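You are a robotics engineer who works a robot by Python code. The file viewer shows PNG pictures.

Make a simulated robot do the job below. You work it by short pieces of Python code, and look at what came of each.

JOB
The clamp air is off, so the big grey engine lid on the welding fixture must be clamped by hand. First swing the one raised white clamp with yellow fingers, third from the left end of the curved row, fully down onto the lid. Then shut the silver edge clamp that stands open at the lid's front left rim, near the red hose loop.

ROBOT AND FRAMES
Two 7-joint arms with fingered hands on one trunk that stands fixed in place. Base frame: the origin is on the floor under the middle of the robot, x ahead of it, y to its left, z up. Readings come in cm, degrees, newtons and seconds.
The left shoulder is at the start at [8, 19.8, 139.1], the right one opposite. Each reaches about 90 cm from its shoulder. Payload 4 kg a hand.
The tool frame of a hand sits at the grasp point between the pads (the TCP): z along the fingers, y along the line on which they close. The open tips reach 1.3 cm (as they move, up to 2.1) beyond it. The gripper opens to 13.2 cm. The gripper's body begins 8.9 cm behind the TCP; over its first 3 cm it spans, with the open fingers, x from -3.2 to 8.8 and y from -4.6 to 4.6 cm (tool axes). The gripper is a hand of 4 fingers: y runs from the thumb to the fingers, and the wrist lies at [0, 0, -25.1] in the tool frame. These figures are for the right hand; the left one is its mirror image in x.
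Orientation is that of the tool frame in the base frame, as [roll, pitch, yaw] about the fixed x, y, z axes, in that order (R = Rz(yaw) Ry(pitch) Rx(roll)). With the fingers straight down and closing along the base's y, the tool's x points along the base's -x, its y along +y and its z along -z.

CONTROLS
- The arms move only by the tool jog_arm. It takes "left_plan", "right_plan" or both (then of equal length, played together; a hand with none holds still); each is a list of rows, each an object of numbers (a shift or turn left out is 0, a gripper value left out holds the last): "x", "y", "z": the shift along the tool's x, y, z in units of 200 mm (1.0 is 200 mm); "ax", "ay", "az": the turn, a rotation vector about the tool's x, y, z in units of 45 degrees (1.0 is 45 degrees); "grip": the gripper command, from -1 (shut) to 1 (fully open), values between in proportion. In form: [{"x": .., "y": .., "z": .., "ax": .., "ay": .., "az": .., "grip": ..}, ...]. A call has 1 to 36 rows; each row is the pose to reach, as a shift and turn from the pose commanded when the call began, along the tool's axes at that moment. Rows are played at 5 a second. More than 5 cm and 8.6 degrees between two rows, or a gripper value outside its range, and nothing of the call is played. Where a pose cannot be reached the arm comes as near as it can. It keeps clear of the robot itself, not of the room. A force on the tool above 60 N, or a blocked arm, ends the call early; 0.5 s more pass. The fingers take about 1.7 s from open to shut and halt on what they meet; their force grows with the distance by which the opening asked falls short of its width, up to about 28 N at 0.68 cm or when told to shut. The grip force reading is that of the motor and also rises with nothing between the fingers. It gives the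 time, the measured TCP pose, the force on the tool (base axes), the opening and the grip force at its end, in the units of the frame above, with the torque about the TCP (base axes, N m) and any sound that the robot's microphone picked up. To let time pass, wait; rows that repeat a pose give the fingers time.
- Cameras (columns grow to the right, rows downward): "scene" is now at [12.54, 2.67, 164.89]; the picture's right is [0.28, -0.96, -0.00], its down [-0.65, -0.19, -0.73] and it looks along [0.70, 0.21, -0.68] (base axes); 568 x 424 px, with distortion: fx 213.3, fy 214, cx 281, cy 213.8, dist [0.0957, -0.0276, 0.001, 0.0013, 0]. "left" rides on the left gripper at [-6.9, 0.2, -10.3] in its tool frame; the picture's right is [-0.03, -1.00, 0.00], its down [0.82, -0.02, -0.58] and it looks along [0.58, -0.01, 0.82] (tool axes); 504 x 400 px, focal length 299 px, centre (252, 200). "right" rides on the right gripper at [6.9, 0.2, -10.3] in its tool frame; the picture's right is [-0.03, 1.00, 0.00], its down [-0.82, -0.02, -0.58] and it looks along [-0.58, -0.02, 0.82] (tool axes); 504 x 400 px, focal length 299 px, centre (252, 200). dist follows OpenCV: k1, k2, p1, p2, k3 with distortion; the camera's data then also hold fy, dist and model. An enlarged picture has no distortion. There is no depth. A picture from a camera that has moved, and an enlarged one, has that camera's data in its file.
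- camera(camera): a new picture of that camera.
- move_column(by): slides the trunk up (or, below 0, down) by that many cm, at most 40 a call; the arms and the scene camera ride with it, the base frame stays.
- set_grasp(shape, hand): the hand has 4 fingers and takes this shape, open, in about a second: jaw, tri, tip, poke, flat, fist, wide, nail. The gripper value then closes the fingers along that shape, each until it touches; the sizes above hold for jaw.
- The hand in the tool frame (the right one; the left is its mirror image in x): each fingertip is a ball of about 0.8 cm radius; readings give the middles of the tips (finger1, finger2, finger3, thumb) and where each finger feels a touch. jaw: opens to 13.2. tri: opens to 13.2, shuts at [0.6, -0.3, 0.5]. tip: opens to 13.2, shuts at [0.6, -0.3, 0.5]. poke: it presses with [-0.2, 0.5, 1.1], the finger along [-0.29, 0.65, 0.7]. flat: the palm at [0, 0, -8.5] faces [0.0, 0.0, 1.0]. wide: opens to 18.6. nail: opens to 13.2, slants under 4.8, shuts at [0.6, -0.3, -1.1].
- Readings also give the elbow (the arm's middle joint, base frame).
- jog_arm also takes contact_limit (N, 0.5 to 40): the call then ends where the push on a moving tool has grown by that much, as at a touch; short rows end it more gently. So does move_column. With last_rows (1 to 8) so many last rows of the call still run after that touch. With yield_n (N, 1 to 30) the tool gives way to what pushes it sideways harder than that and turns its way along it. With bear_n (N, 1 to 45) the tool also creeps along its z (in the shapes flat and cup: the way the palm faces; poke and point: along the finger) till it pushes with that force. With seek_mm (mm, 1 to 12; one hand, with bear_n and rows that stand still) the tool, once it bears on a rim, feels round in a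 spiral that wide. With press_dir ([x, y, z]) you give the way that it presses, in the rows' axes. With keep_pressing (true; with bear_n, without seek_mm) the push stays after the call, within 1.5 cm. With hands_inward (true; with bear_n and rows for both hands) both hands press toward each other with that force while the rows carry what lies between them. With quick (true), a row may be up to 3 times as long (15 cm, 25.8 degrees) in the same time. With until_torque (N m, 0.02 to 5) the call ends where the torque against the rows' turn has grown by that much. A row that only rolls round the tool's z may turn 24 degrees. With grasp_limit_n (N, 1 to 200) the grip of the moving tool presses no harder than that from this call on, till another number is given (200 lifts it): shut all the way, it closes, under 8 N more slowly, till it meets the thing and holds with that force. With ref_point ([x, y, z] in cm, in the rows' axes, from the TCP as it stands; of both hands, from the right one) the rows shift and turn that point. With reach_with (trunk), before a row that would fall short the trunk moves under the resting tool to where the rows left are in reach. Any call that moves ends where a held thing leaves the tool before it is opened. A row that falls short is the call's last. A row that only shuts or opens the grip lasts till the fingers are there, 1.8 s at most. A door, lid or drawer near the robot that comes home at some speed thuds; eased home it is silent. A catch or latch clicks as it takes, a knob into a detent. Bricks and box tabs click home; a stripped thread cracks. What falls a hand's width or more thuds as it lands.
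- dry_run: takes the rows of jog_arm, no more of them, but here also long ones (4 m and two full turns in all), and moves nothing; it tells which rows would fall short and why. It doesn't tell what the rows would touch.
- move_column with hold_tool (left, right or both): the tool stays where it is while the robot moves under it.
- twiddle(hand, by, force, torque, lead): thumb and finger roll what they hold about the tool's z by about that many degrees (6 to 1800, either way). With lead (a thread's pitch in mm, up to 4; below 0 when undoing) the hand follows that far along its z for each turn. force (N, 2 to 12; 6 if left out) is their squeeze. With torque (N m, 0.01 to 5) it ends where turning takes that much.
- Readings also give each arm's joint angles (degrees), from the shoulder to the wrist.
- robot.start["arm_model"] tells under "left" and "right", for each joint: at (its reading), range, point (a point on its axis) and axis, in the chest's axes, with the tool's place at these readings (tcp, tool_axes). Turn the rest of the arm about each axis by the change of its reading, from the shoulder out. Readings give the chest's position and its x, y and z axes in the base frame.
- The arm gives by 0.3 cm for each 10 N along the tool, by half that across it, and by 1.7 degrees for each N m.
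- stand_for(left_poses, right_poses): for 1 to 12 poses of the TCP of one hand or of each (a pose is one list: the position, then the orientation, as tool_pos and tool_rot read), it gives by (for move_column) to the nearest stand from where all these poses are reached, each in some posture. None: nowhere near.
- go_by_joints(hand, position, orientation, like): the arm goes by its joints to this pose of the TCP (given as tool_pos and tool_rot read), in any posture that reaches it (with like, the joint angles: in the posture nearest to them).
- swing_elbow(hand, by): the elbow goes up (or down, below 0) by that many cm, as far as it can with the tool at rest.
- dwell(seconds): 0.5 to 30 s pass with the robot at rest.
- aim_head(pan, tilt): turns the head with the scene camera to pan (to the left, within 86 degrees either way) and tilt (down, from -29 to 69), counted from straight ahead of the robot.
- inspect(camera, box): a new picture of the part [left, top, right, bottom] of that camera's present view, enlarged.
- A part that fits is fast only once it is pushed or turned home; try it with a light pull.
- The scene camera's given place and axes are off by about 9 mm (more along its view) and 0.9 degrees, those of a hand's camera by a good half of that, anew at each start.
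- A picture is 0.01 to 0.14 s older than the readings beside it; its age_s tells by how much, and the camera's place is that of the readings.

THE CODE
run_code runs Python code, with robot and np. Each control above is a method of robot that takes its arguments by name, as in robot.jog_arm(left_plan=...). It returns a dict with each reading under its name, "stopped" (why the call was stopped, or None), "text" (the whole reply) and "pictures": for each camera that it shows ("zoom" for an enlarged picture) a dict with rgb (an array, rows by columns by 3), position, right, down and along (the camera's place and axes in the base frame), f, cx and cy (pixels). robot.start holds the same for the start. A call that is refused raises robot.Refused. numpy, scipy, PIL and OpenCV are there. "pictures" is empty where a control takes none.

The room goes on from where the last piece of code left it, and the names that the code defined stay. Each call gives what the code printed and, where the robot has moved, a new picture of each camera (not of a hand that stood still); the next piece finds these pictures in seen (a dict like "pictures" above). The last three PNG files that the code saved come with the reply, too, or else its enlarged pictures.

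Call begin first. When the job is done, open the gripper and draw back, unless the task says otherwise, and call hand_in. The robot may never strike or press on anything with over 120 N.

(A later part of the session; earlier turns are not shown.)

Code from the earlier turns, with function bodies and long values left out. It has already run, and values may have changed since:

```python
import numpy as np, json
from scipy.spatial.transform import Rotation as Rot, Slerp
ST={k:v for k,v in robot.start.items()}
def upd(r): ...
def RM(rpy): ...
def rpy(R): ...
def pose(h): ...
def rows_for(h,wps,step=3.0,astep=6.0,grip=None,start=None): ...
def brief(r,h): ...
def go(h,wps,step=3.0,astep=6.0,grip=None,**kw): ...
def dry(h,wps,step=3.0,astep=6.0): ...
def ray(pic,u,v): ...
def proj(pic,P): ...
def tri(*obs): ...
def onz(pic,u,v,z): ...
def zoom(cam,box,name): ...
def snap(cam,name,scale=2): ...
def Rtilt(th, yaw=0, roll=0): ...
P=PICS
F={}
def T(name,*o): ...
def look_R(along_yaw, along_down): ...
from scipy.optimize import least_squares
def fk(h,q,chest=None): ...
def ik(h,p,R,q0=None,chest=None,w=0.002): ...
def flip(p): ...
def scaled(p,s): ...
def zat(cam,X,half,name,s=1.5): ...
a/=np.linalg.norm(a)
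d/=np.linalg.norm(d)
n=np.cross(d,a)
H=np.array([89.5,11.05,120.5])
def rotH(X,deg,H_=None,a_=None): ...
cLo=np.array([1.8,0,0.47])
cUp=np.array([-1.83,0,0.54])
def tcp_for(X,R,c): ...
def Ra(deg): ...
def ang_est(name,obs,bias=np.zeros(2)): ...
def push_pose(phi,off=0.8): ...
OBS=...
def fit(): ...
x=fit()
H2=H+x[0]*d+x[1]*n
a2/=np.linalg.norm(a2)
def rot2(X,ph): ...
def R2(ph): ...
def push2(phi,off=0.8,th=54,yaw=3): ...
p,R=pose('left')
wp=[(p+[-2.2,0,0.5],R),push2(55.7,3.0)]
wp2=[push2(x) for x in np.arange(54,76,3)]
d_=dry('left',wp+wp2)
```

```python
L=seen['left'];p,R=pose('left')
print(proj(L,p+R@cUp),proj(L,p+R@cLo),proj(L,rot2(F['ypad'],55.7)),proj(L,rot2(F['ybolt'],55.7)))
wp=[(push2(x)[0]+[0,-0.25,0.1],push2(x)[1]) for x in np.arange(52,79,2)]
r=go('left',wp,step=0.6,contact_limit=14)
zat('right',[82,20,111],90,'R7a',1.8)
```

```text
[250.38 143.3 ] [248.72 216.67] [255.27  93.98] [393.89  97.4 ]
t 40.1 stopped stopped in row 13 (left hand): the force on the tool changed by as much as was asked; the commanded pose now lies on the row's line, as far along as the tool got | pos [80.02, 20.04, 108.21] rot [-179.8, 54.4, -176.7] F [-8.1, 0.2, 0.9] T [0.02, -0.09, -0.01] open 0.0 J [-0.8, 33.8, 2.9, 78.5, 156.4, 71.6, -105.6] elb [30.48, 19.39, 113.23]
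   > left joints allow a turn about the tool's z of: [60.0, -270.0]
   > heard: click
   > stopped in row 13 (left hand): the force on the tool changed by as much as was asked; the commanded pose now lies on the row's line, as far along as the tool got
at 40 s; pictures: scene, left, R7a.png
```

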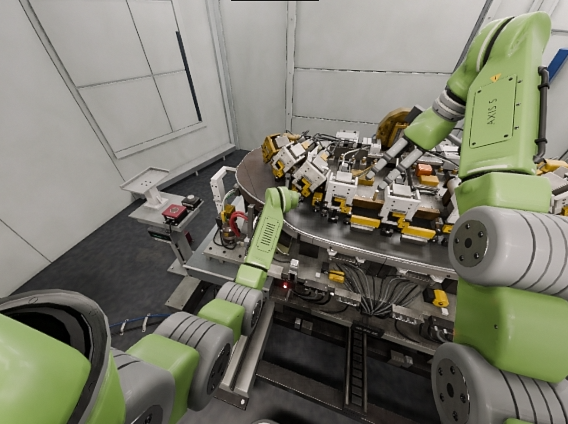

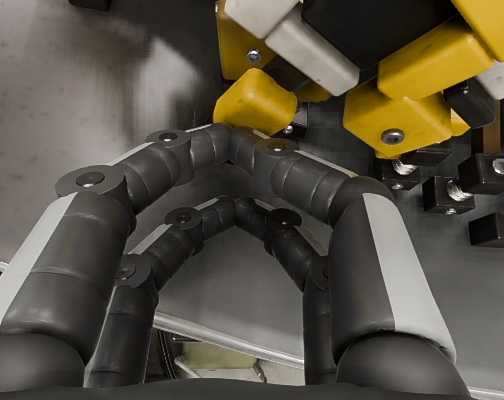

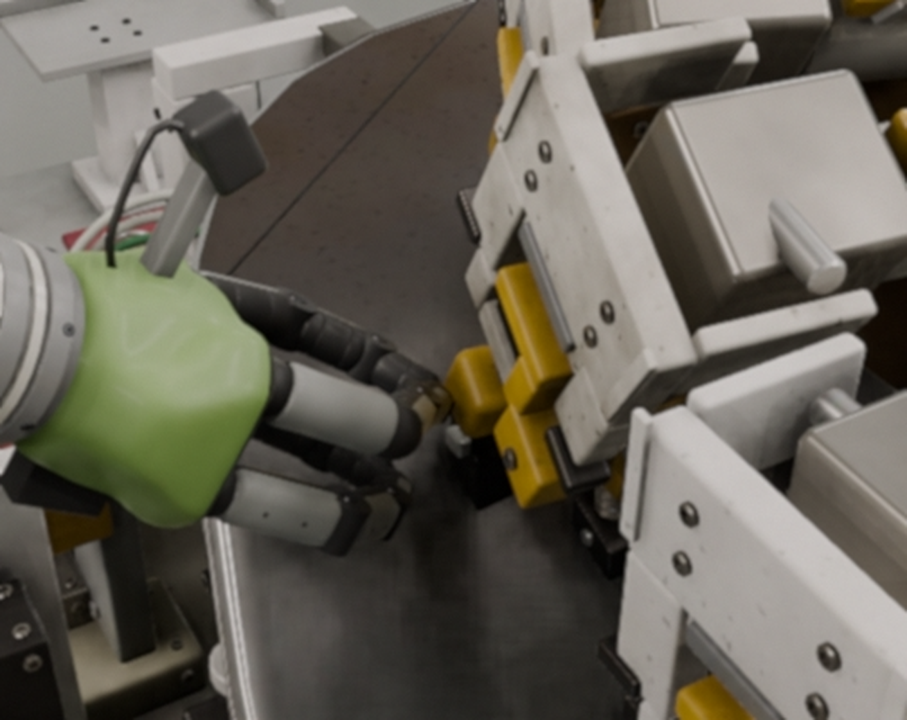

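```python
OBS['R7a']=dict(ybolt=(510,459),b1=(545,152),b2=(531,181),b3=(607,312),b4=(590,336))
fit()
p,R=pose('left')
r=go('left',[(p+np.array([0.92,-0.06,-0.38])*1.0,R)],step=0.15,contact_limit=14)
print(r['left_fingertips'])
zat('right',[82,20,111],90,'R8a',1.8)
```

```text
[ 1.76 -0.2  -0.46 -0.   -3.61  5.44  3.63 28.1  55.87 70.28] 5.09119706882521
t 41.6 stopped stopped in row 5 (left hand): the force on the tool changed by as much as was asked; the commanded pose now lies on the row's line, as far along as the tool got | pos [80.2, 20.2, 108.1] rot [-179.9, 54.5, -176.6] F [-9.5, 0.6, 1.3] T [-0.04, -0.15, 0.05] open 0.0 J [-0.8, 33.9, 2.8, 78.0, 156.6, 71.0, -105.4] elb [30.25, 19.49, 113.28]
   > left joints allow a turn about the tool's z of: [60.0, -270.0]
   > stopped in row 5 (left hand): the force on the tool changed by as much as was asked; the commanded pose now lies on the row's line, as far along as the tool got
[[-1.83, 0.56, 0.45], [1.76, 0.55, 0.46], [1.84, -0.53, 0.62], [-1.78, -0.3, 0.28]]
at 42 s; pictures: scene, R8a.png
```

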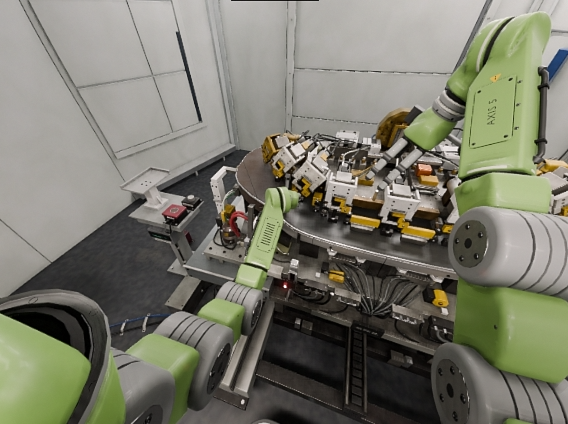

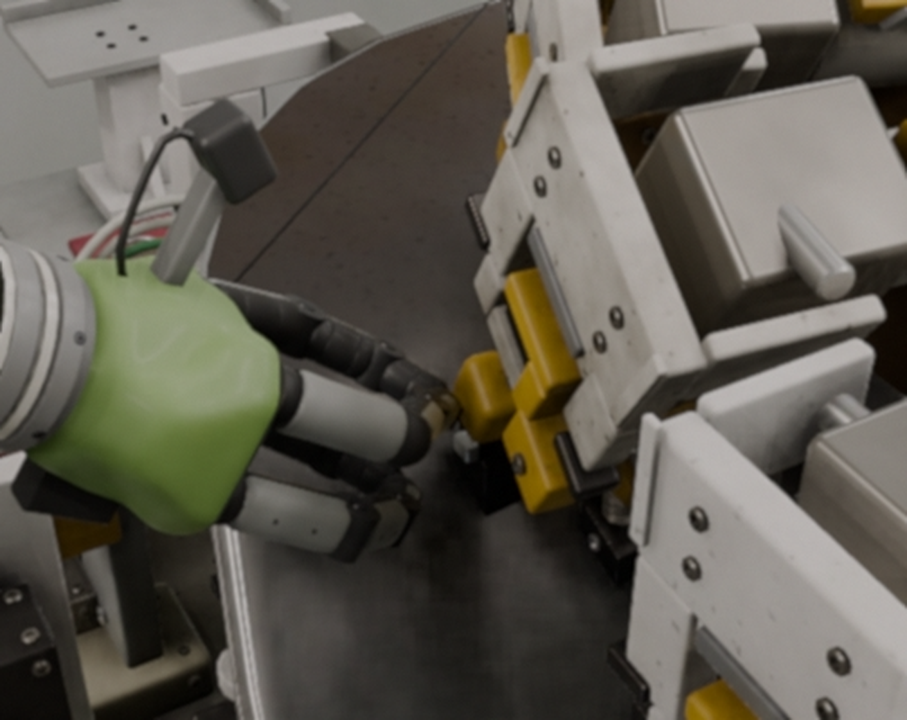

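```python
p,R=pose('left')
wp=[(p+[-3,0,1.5],R),(p+[-7,-1,9],R),([72,19,126],Rtilt(50,0))]
d_=dry('left',wp)
r=go('left',wp,step=2,contact_limit=10)
zat('right',[83,20,110],90,'R9a',1.8)
zat('scene',[83,18,111],32,'S9a',1.6)
```

```text
every row is in reach
left fingertips at the last pose, as now bent (base frame): [[73.9, 19.8, 127.2], [71.6, 19.7, 124.5], [71.6, 18.7, 124.4], [73.8, 18.9, 127.3]]
t 51.1 stopped None | pos [72.47, 19.13, 126.35] rot [180.0, 49.3, 179.8] F [-0.5, -0.4, 0.1] T [-0.02, -0.03, 0.0] open 0.0 J [-0.8, 33.6, 24.8, 89.3, 137.6, 121.5, -131.4] elb [33.51, 19.28, 118.8]
   > left joints allow a turn about the tool's z of: [40.0, -300.0]
at 51 s; pictures: scene, left, R9a.png, S9a.png
```

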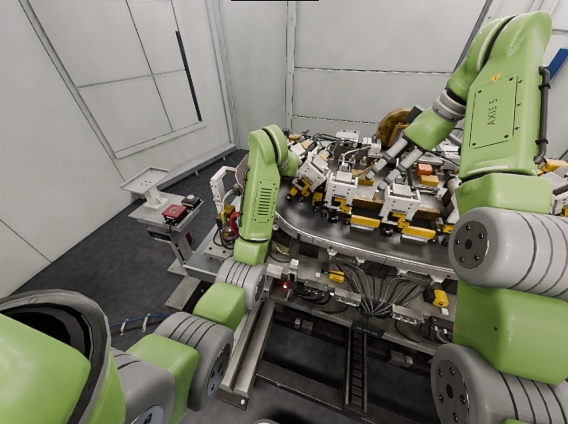

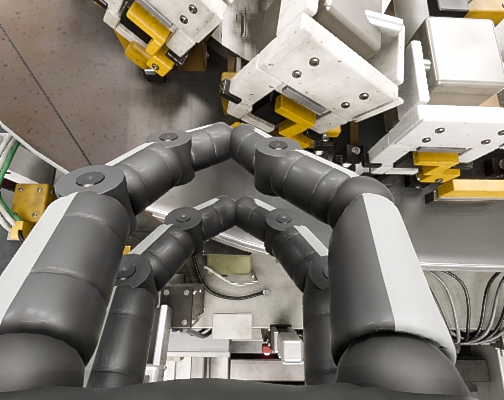

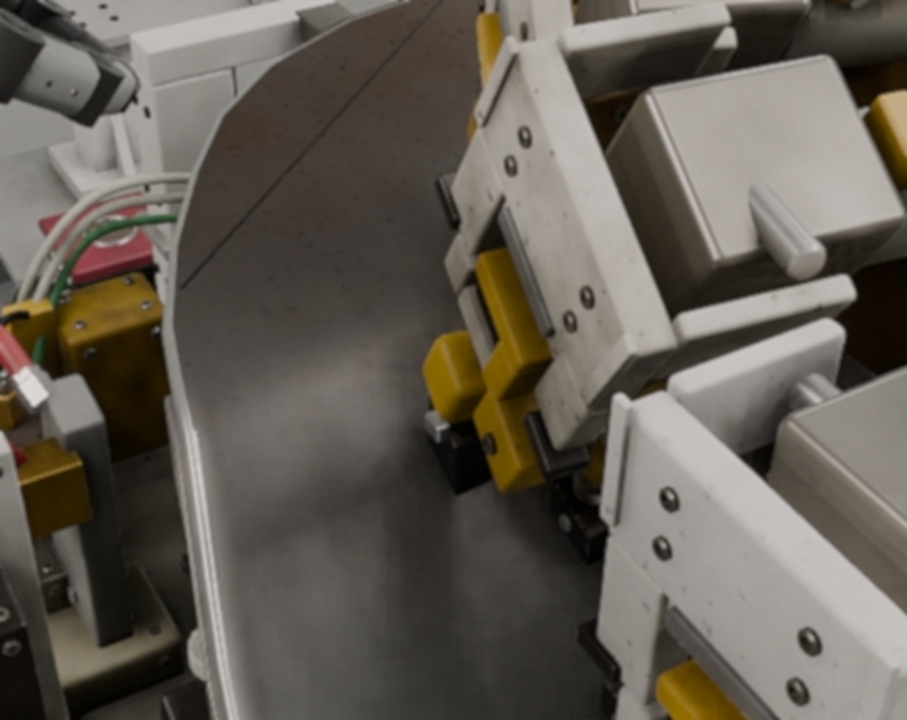

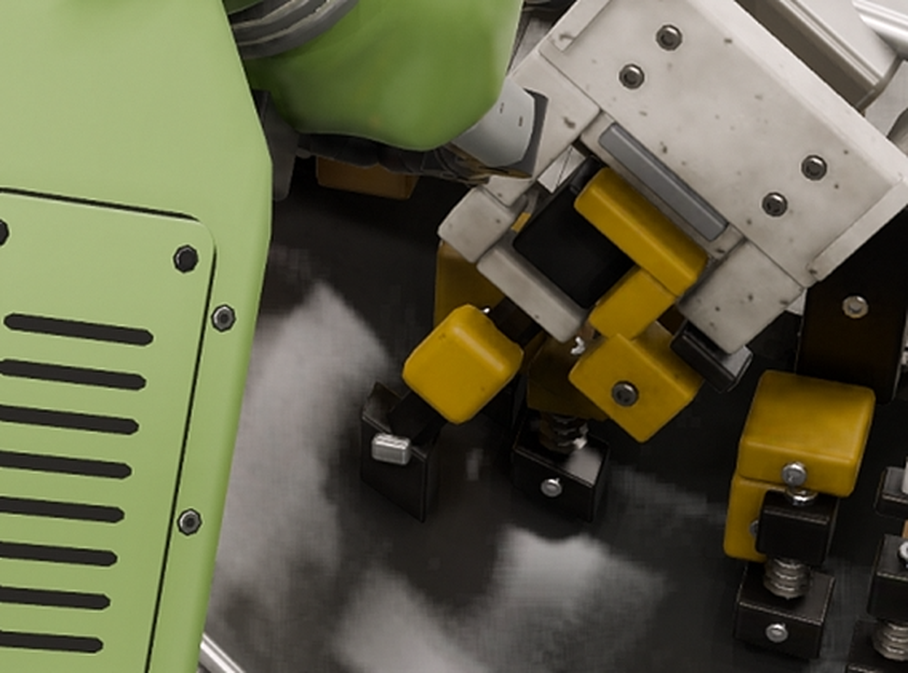

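```python
OBS['R9a']=dict(ybolt=(489,444),b1=(525,137),b2=(511,166),b3=(587,297),b4=(570,321))
fit()
q=None
for X,th in [([54,29.3,122],55),([54,29.3,114],55),([58,29.3,113],55),([64,29.3,115],48),([70,29.3,113],40),([75,29.3,108],30)]:
    q,e=ik('left',np.array(X,float),Rtilt(th,0),q0=q);print(X,th,q,round(e,2),fk('left',q)[2][2:].round(0).tolist())
dry('left',[([66,24,128],Rtilt(52)),([54,29.3,126],Rtilt(55)),([53,29.3,116],Rtilt(55)),([58,29.3,113],Rtilt(55)),([64,29.3,115],Rtilt(48)),([70,29.3,113],Rtilt(40)),([75,29.3,108],Rtilt(30))])
dry('right',[([66,-8,133],look_R(76,38))])
```

```text
[ 1.73 -0.19 -0.46 -0.   -3.72  5.47  3.61 28.05 55.77 70.2  70.08] 4.97758669248924
[54, 29.3, 122] 55 [  20.61    2.06   29.95  126.09  149.33  131.48 -145.75] 0.0 [[8.0, 20.0, 122.0], [20.0, 24.0, 109.0], [26.0, 27.0, 117.0], [33.0, 29.0, 136.0], [39.0, 29.0, 132.0]]
[54, 29.3, 114] 55 [  20.62   -5.49   19.2   128.86  161.9   108.64 -137.21] 0.0 [[6.0, 19.0, 122.0], [13.0, 22.0, 106.0], [22.0, 25.0, 112.0], [33.0, 29.0, 128.0], [39.0, 29.0, 124.0]]
[58, 29.3, 113] 55 [  18.02   -0.07   17.01  122.06  162.43  103.28 -134.02] 0.0 [[8.0, 20.0, 122.0], [16.0, 22.0, 107.0], [24.0, 25.0, 112.0], [37.0, 29.0, 127.0], [43.0, 29.0, 123.0]]
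[64, 29.3, 115] 48 [  14.39   14.54   19.55  106.8   152.6   114.87 -137.1 ] 0.0 [[12.0, 21.0, 122.0], [24.0, 24.0, 110.0], [33.0, 26.0, 116.0], [45.0, 29.0, 132.0], [51.0, 29.0, 127.0]]
[70, 29.3, 113] 40 [  11.81   28.32   15.33   89.28  149.68  114.53 -136.51] 0.0 [[16.0, 21.0, 124.0], [30.0, 24.0, 114.0], [39.0, 26.0, 118.0], [54.0, 29.0, 132.0], [58.0, 29.0, 127.0]]
[75, 29.3, 108] 30 [   9.99   43.56    6.92   67.8   150.61  107.62 -133.14] 0.0 [[19.0, 22.0, 126.0], [34.0, 24.0, 118.0], [44.0, 26.0, 120.0], [62.0, 29.0, 130.0], [66.0, 29.0, 124.0]]
every row is in reach
left fingertips at the last pose, as now bent (base frame): [[76.7, 30.0, 108.3], [73.6, 29.9, 106.5], [73.7, 28.9, 106.4], [76.7, 29.0, 108.4]]
every row is in reach
right fingertips at the last pose, as now bent (base frame): [[58.5, -7.6, 131.9], [59.4, -4.3, 133.0], [73.7, -7.9, 133.0], [72.9, -11.3, 132.0]]
at 51 s; pictures: scene
```

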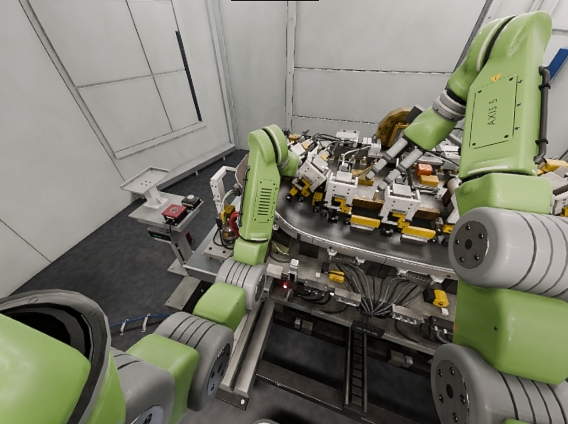

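```python
go('right',[([66,-8,133],look_R(76,38))])
go('left',[([66,24,128],Rtilt(52)),([53,29.3,126],Rtilt(55))],step=2.5)
snap('left','L10')
zat('right',[65,29,108],100,'R10a',1.8)
zat('left',[61,29.5,108],110,'L10z',1.8)
```

```text
t 52.1 stopped None | pos [66.1, -7.95, 132.97] rot [179.9, 16.9, -104.2] F [-1.0, -0.5, 0.6] T [0.0, 0.0, 0.01] open 13.16 J [-4.8, 67.6, 50.7, 5.3, 128.4, 159.0, -41.6] elb [36.28, -17.52, 143.66]
   > right joints allow a turn about the tool's z of: [210.0, -130.0]
t 54.6 stopped None | pos [52.87, 29.16, 125.69] rot [179.4, 54.9, 179.6] F [0.0, 0.4, 0.6] T [-0.01, 0.03, 0.02] open 0.0 J [21.2, 1.1, 41.9, 122.4, 140.9, 144.4, -153.3] elb [21.64, 24.88, 111.9]
   > left joints allow a turn about the tool's z of: [20.0, -340.0]
at 55 s; pictures: scene, right, left, L10.png, R10a.png, L10z.png
```

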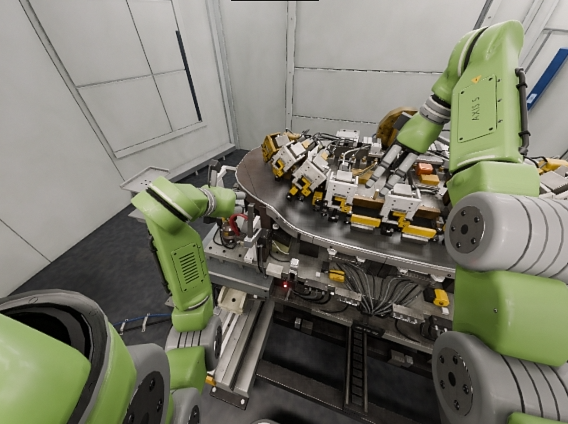

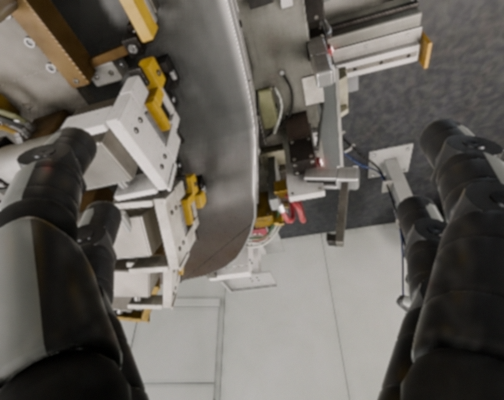

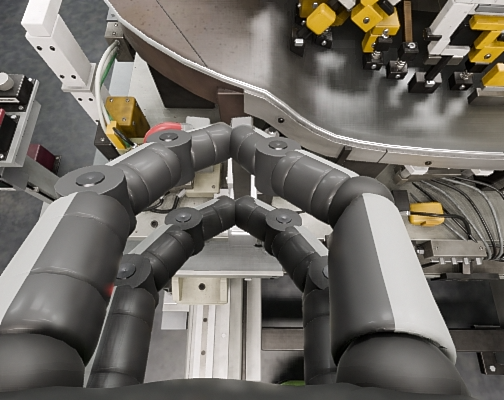

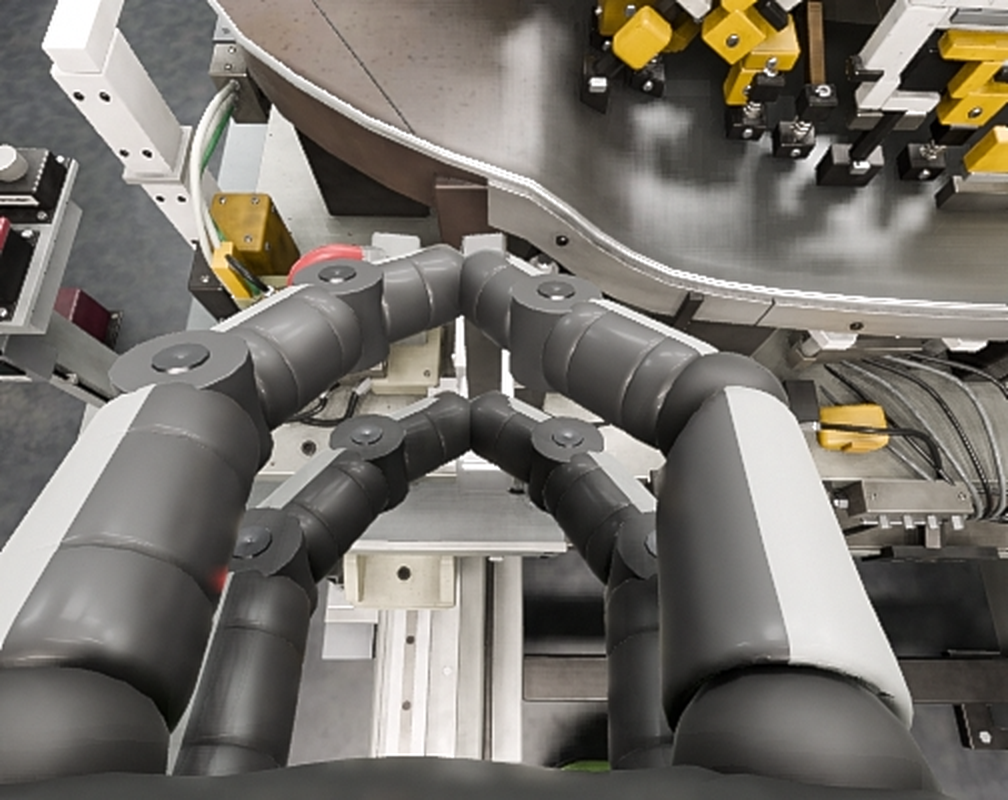

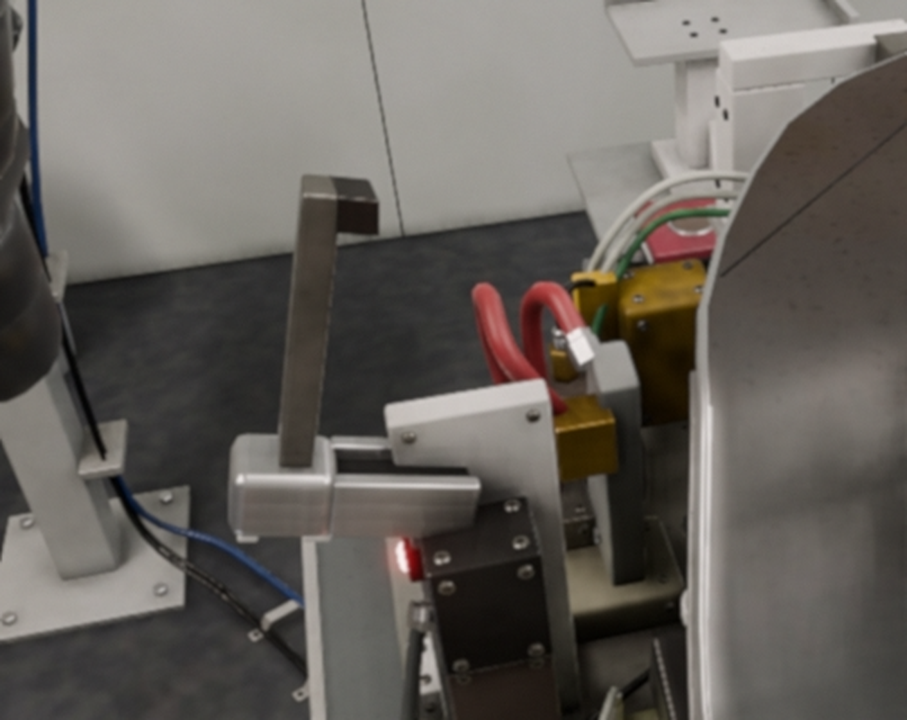

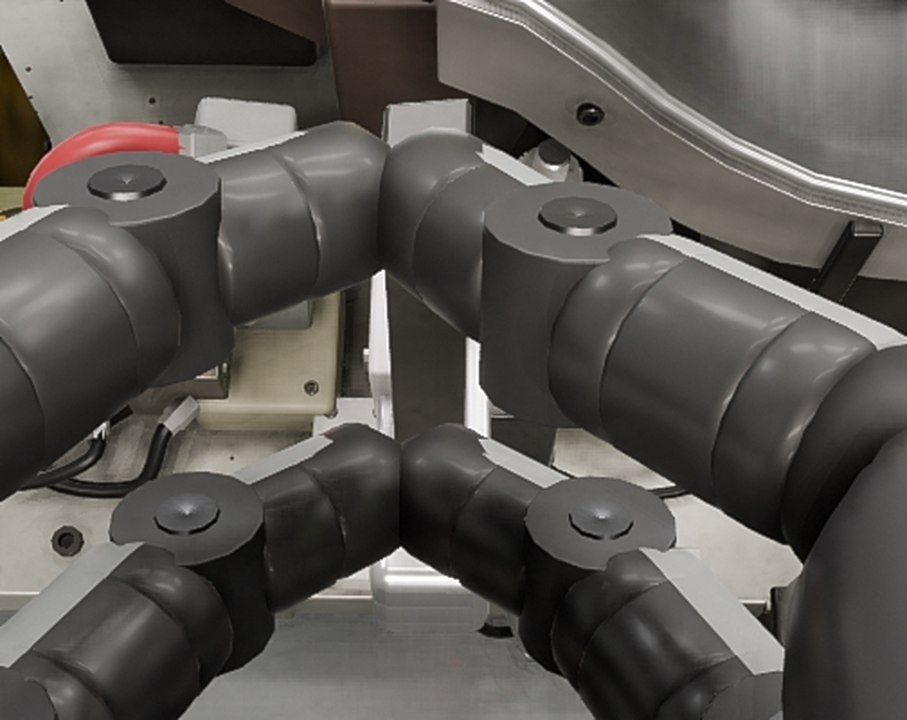

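```python
def ony(name,u,v,y):
    o,dd=ray(P[name],u,v);return o+dd*(y-o[1])/dd[1]
for k,uv,y in [('top back',(301,196),29.0),('top front',(337,199),29.0),('base back',(280,465),29.0),('base front',(312,465),29.0),('pad tip top',(378,202),29.0),('pad tip low',(378,235),29.0),('arm top end',(480,484),28.2),('arm low end',(473,526),28.2),('arm top start',(335,481),28.2),('arm low start',(332,536),28.2),('rim',(702,385),29.7)]:
    print(k,ony('R10a',*uv,y))
p,R=pose('left')
for X in ([63,29.85,115.4],[63,29.3,115.4],[58,29.85,104],[58,29.3,104]):print(X,proj(P['L10z'],X))
print('tips',proj(P['L10z'],p+R@cUp),proj(P['L10z'],p+R@cLo))
R=Rtilt(55)
tp=tcp_for([56.0,29.2,115.3],R,cUp)
go('left',[([52.5,29.2,118],R),(tp,R)],step=2,contact_limit=5)
snap('left','L11')
zat('right',[62,29,110],100,'R11a',1.8)
```

```text
top back [ 60.62  29.   116.06]
top front [ 61.86  29.   115.74]
base back [ 57.42  29.   103.78]
base front [ 58.67  29.   103.47]
pad tip top [ 63.3   29.   115.37]
pad tip low [ 63.07  29.   113.97]
arm top end [ 65.4  28.2 101.4]
arm low end [64.81 28.2  99.04]
arm top start [ 59.5   28.2  103.05]
arm low start [ 58.84  28.2  100.04]
rim [ 75.88  29.7  103.46]
[63, 29.85, 115.4] [442.84 131.54]
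[63, 29.3, 115.4] [469.25 132.14]
[58, 29.85, 104] [441.31 516.53]
[58, 29.3, 104] [460.84 516.93]
tips [484.12 214.03] [474.03 512.29]
t 59.9 stopped None | pos [54.5, 29.26, 114.13] rot [-179.8, 55.1, -179.7] F [0.6, -0.9, -0.5] T [-0.03, -0.03, 0.04] open 0.0 J [20.1, -4.9, 19.8, 128.8, 161.0, 109.6, -136.9] elb [14.03, 21.77, 106.31]
   > left joints allow a turn about the tool's z of: [30.0, -310.0]
at 60 s; pictures: scene, left, L11.png, R11a.png
```

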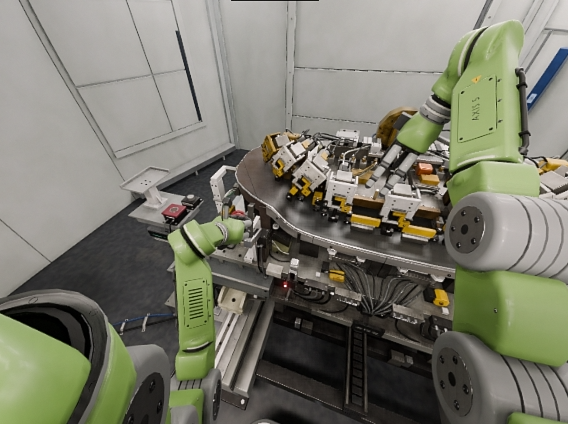

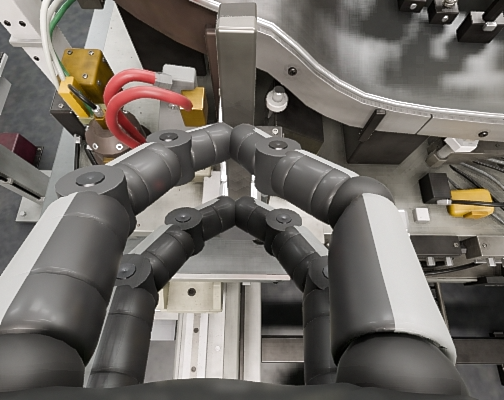

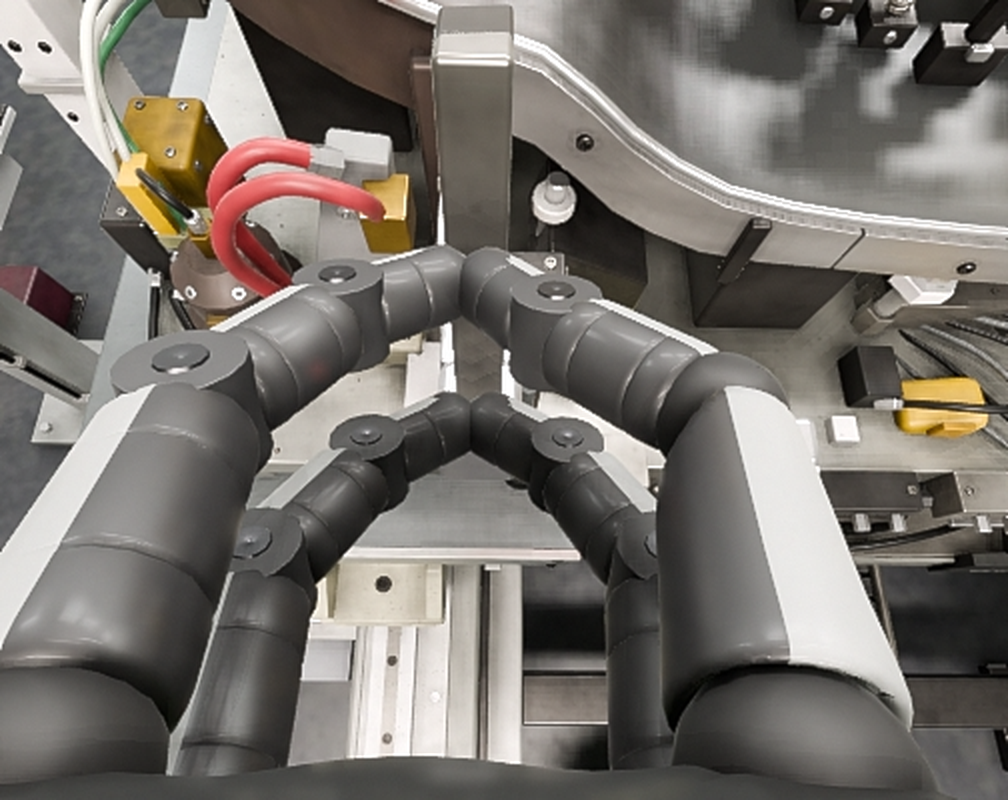

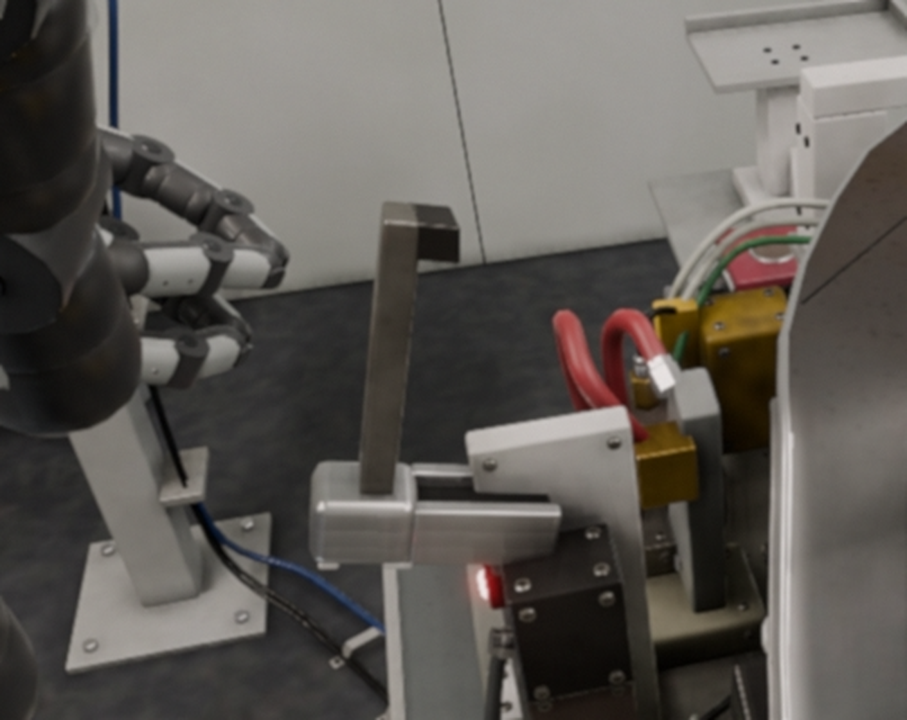

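```python
p,R=pose('left');print('tip true',p+R@cUp,'seen',ony('R11a',272,268,29.0),p+R@cLo,ony('R11a',235,352,29.0))
E=np.array([63.9,29.15,100.5])
def rotE(X,ph,E_=None):
    E_=E if E_ is None else E_
    return E_+Rot.from_euler('y',ph,degrees=True).apply(np.array(X)-E_)
top=np.array([60.62,29.15,116.06]);bas=np.array([57.42,29.15,103.78])
u0=(top-bas)/np.linalg.norm(top-bas);m0=np.array([-u0[2],0,u0[0]])
def push3(ph,off=0.8,back=3.3):
    th=55-ph/75*28;R=Rtilt(th,0)
    Ry=Rot.from_euler('y',ph,degrees=True).as_matrix();u=Ry@u0;m=Ry@m0
    mid=rotE(top-u0*back,ph)
    cm=(cUp+cLo)/2
    lead=min((R@(cUp-cm))@m,(R@(cLo-cm))@m)
    return tcp_for(mid+m*(off-lead),R,cm),R
for ph in (0,25,50,75):
    t,R=push3(ph);print(ph,t,'up',t+R@cUp,'lo',t+R@cLo,'top',rotE(top,ph))
wp=[push3(0,2.0)]+[push3(x) for x in np.arange(0,26,3)]
r=go('left',wp,step=0.9,contact_limit=12)
zat('right',[66,29,110],100,'R12a',1.8)
```

```text
tip true [ 55.99  29.27 115.32] seen [ 56.41  29.   114.9 ] [ 53.86  29.25 112.38] [ 54.29  29.   111.57]
0 [ 57.95  29.15 113.51] up [ 59.44  29.15 114.7 ] lo [ 57.3   29.15 111.77] top [ 60.62  29.15 116.06]
25 [ 64.27  29.15 114.42] up [ 65.93  29.15 115.35] lo [ 63.35  29.15 112.8 ] top [ 67.5   29.15 115.99]
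50 [ 69.94  29.15 113.  ] up [ 71.74  29.15 113.65] lo [ 68.77  29.15 111.55] top [ 73.71  29.15 113.01]
75 [ 74.53  29.15 109.7 ] up [ 76.4   29.15 110.05] lo [ 73.14  29.15 108.46] top [ 78.08  29.15 107.7 ]
t 64.2 stopped None | pos [63.87, 29.2, 114.72] rot [-179.8, 46.6, -179.9] F [-3.6, 0.4, 2.0] T [0.0, -0.13, 0.03] open 0.0 J [14.2, 13.9, 21.8, 106.2, 150.6, 118.2, -138.6] elb [23.87, 23.9, 110.6]
   > left joints allow a turn about the tool's z of: [30.0, -310.0]
at 64 s; pictures: scene, left, R12a.png
```

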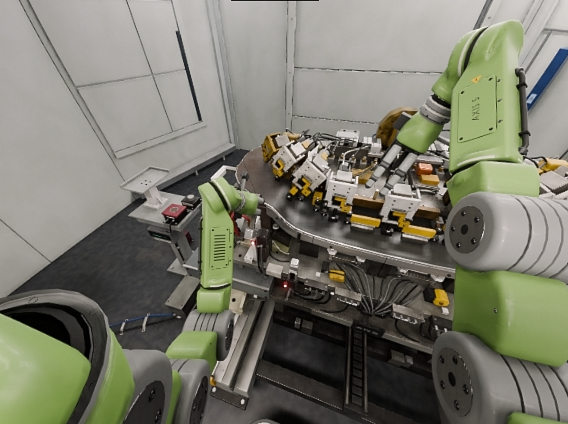

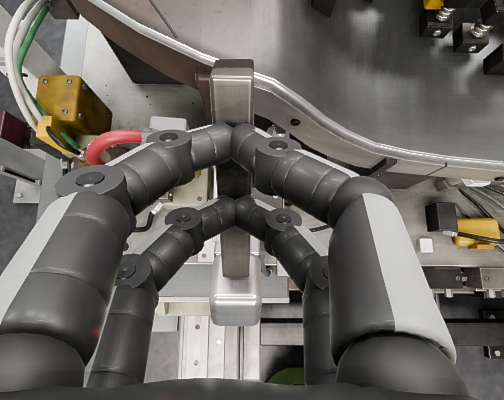

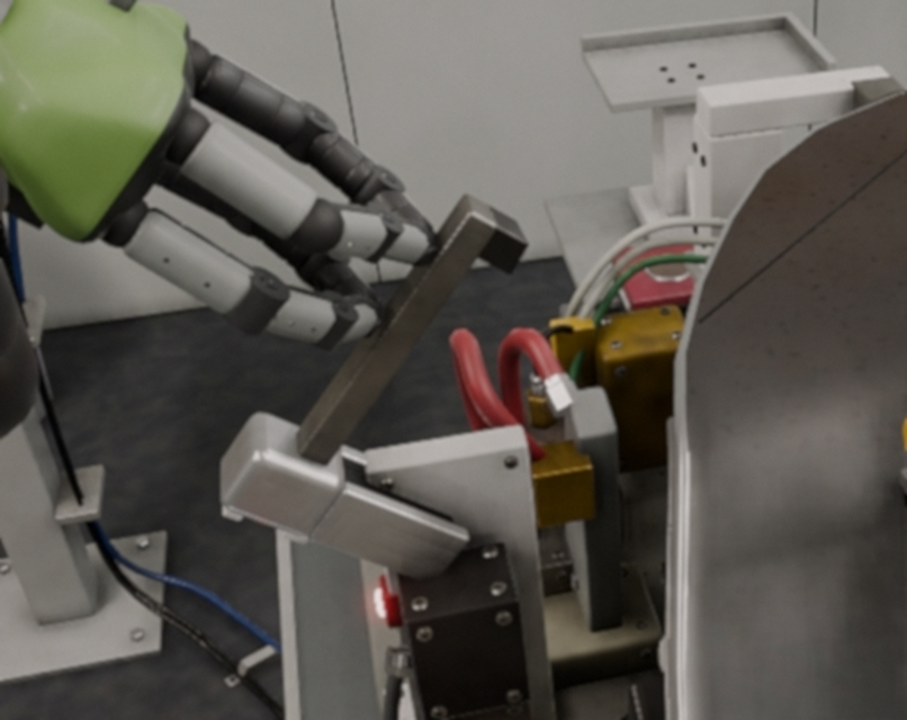

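```python
A0=dict(top=ony('R10a',301,196,29),topf=ony('R10a',337,199,29),pt=ony('R10a',378,202,29),pl=ony('R10a',378,235,29),bb=ony('R10a',280,465,29),ae=ony('R10a',480,484,28.2))
EO={'R12a':dict(top=(470,212),topf=(496,229),pt=(528,245),pl=(510,273),bb=(300,456),ae=(469,540))}
def fitE():
    names=list(EO)
    def f(x):
        E_=np.array([x[0],29,x[1]])
        return np.concatenate([proj(P[nm],rotE(A0[k],x[2+i],E_))-np.array(uv) for i,nm in enumerate(names) for k,uv in EO[nm].items()])
    s=least_squares(f,[63.9,100.5]+[30]*len(names));print(s.x,s.fun.round(0));return s.x
x=fitE()
wp=[push3(x_) for x_ in np.arange(27,55,3)]
r=go('left',wp,step=0.9,contact_limit=12)
zat('right',[70,29,109],100,'R13a',1.8)
```

```text
[ 64.18 100.35  24.55] [-2.  2.  0. -0.  0.  1.  1.  2. -0. -2.  1. -3.]
t 67.6 stopped None | pos [71.03, 29.13, 112.94] rot [179.9, 34.8, 180.0] F [-0.4, 0.3, 8.1] T [0.0, 0.1, 0.03] open 0.0 J [10.9, 32.0, 18.0, 82.2, 144.7, 120.7, -139.4] elb [31.56, 24.13, 116.04]
   > left joints allow a turn about the tool's z of: [30.0, -310.0]
at 68 s; pictures: scene, left, R13a.png
```

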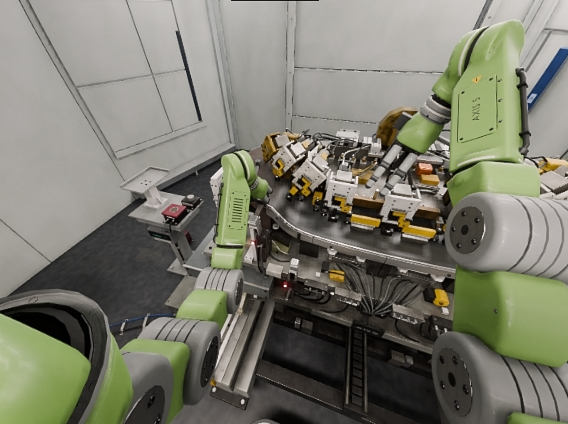

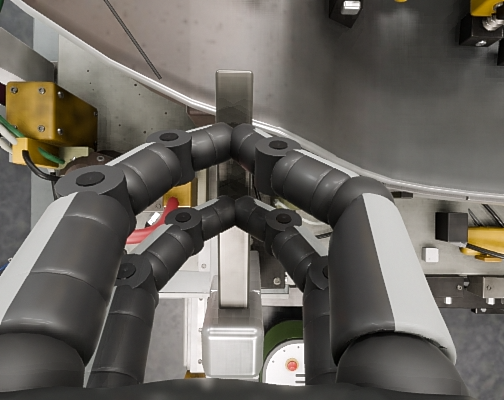

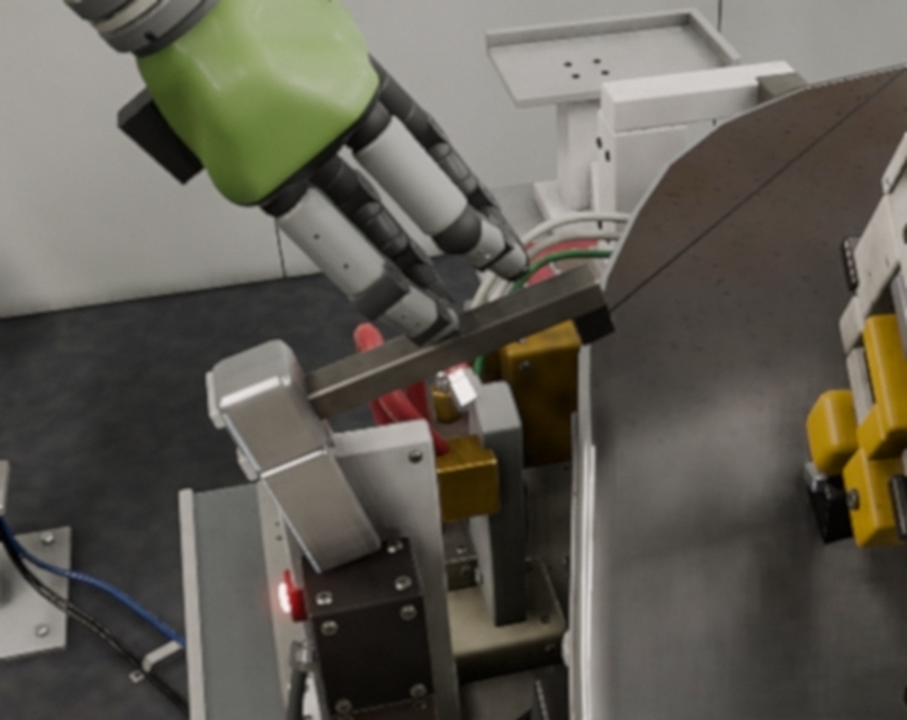

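```python
EO['R13a']=dict(top=(597,286),topf=(606,308),pt=(614,333),pl=(582,345),bb=(311,397),ae=(381,548))
x=fitE();E=np.array([x[0],29.15,x[1]])
wp=[push3(x_,back=max(2.0,3.3-(x_-54)*0.09)) for x_ in np.arange(56,83,2)]
r=go('left',wp,step=0.6,contact_limit=16)
print(r['left_fingertips'])
zat('right',[72,29,107],90,'R14a',1.8)
```

```text
[ 64.35 100.1   24.12  60.22] [-2. -0.  0. -2.  0. -1.  1. -0.  1. -3.  3. -4. -0. -2. -2. -0. -0.  1.  2.  4. -1.  1. -1. -0.]
t 71.7 stopped stopped in row 18 (left hand): the force on the tool changed by as much as was asked; the commanded pose now lies on the row's line, as far along as the tool got | pos [75.96, 29.16, 111.17] rot [179.9, 27.9, 179.7] F [1.5, 1.0, 3.9] T [0.03, 0.02, 0.02] open 0.0 J [9.5, 47.1, 10.9, 63.0, 146.6, 114.2, -136.1] elb [36.34, 24.37, 120.85]
   > left joints allow a turn about the tool's z of: [40.0, -300.0]
   > heard: click
   > stopped in row 18 (left hand): the force on the tool changed by as much as was asked; the commanded pose now lies on the row's line, as far along as the tool got
[[-1.83, 0.56, 0.45], [1.76, 0.55, 0.46], [1.72, -0.57, 0.57], [-1.81, -0.45, 0.41]]
at 72 s; pictures: scene, left, R14a.png
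```

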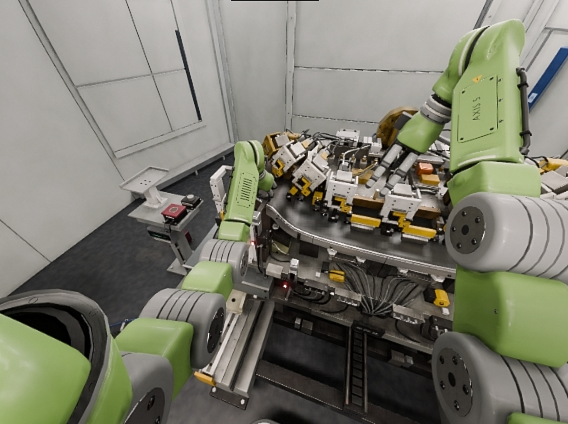

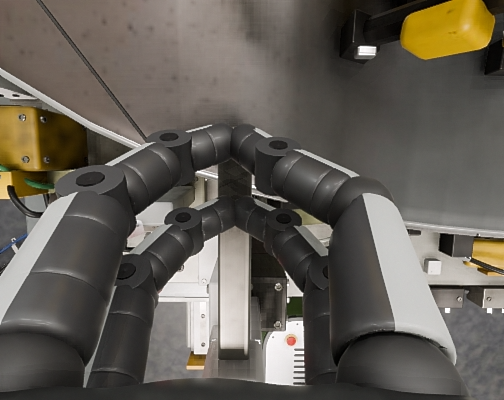

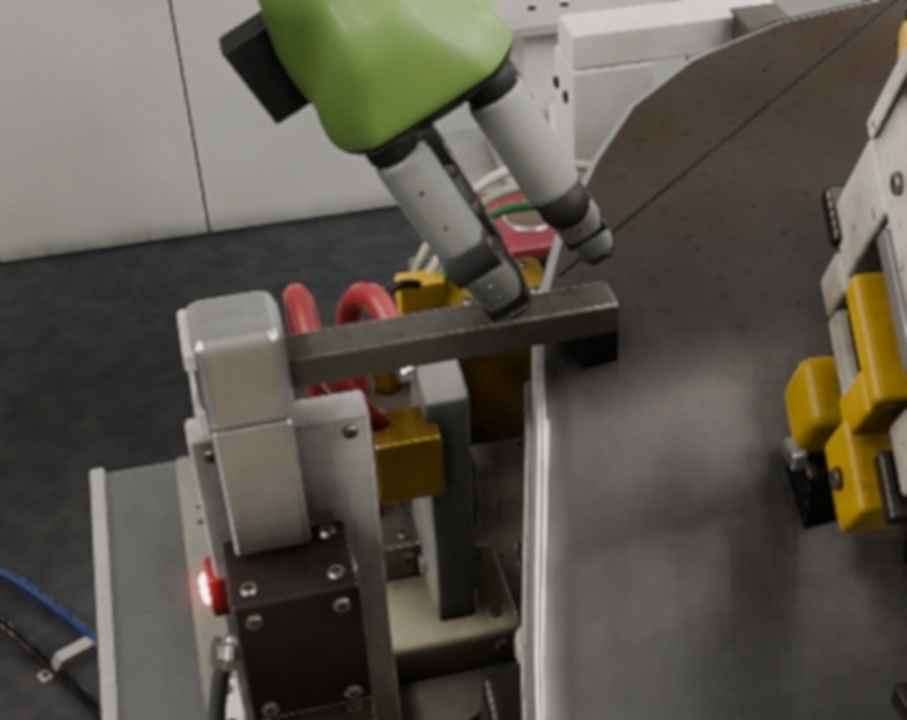

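```python
EO['R14a']=dict(top=(616,305),topf=(618,332),pt=(618,361),pl=(578,366),bb=(289,360),ae=(313,543))
x=fitE()
p,R=pose('left')
r=go('left',[(p+[0.15,0,-1.0],R)],step=0.15,contact_limit=16)
zat('right',[72,29,107],90,'R15a',1.8)
p,R=pose('left')
wp=[(p+[-1,0,5],R),([68,29,124],Rtilt(40)),([58,32,130],Rtilt(55))]
d_=dry('left',wp)
r=go('left',wp,step=2.5)
zat('right',[72,29,107],90,'R16a',1.8)
zat('scene',[76,24,108],45,'S16a',1.7)
```

```text
[ 64.38 100.18  24.25  60.55  74.31] [-2. -0.  0. -2.  0. -2.  1. -0.  1. -3.  2. -5. -0. -2. -2. -0. -1.  2.  2.  4. -2. -0. -2. -1. -0. -2. -2. -2. -2. -0.  4.  4.  1.  3.  0. -1.]
t 73.2 stopped None | pos [75.88, 29.14, 110.92] rot [179.6, 28.3, 179.7] F [-2.4, -0.9, 17.7] T [0.0, 0.33, 0.01] open 0.0 J [9.5, 47.5, 10.3, 62.4, 147.4, 112.7, -135.4] elb [36.1, 24.44, 121.02]
   > left joints allow a turn about the tool's z of: [40.0, -300.0]
every row is in reach
left fingertips at the last pose, as now bent (base frame): [[59.7, 32.7, 130.2], [57.6, 32.6, 127.3], [57.6, 31.6, 127.3], [59.6, 31.7, 130.3]]
t 76.4 stopped None | pos [57.99, 32.2, 129.06] rot [-179.7, 54.7, -179.7] F [0.8, 0.0, -0.3] T [0.03, -0.04, -0.02] open 0.0 J [23.1, 14.4, 40.9, 109.0, 143.5, 143.4, -152.9] elb [26.42, 27.56, 115.56]
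   > left joints allow a turn about the tool's z of: [20.0, -330.0]
at 76 s; pictures: scene, left, R15a.png, R16a.png, S16a.png
```

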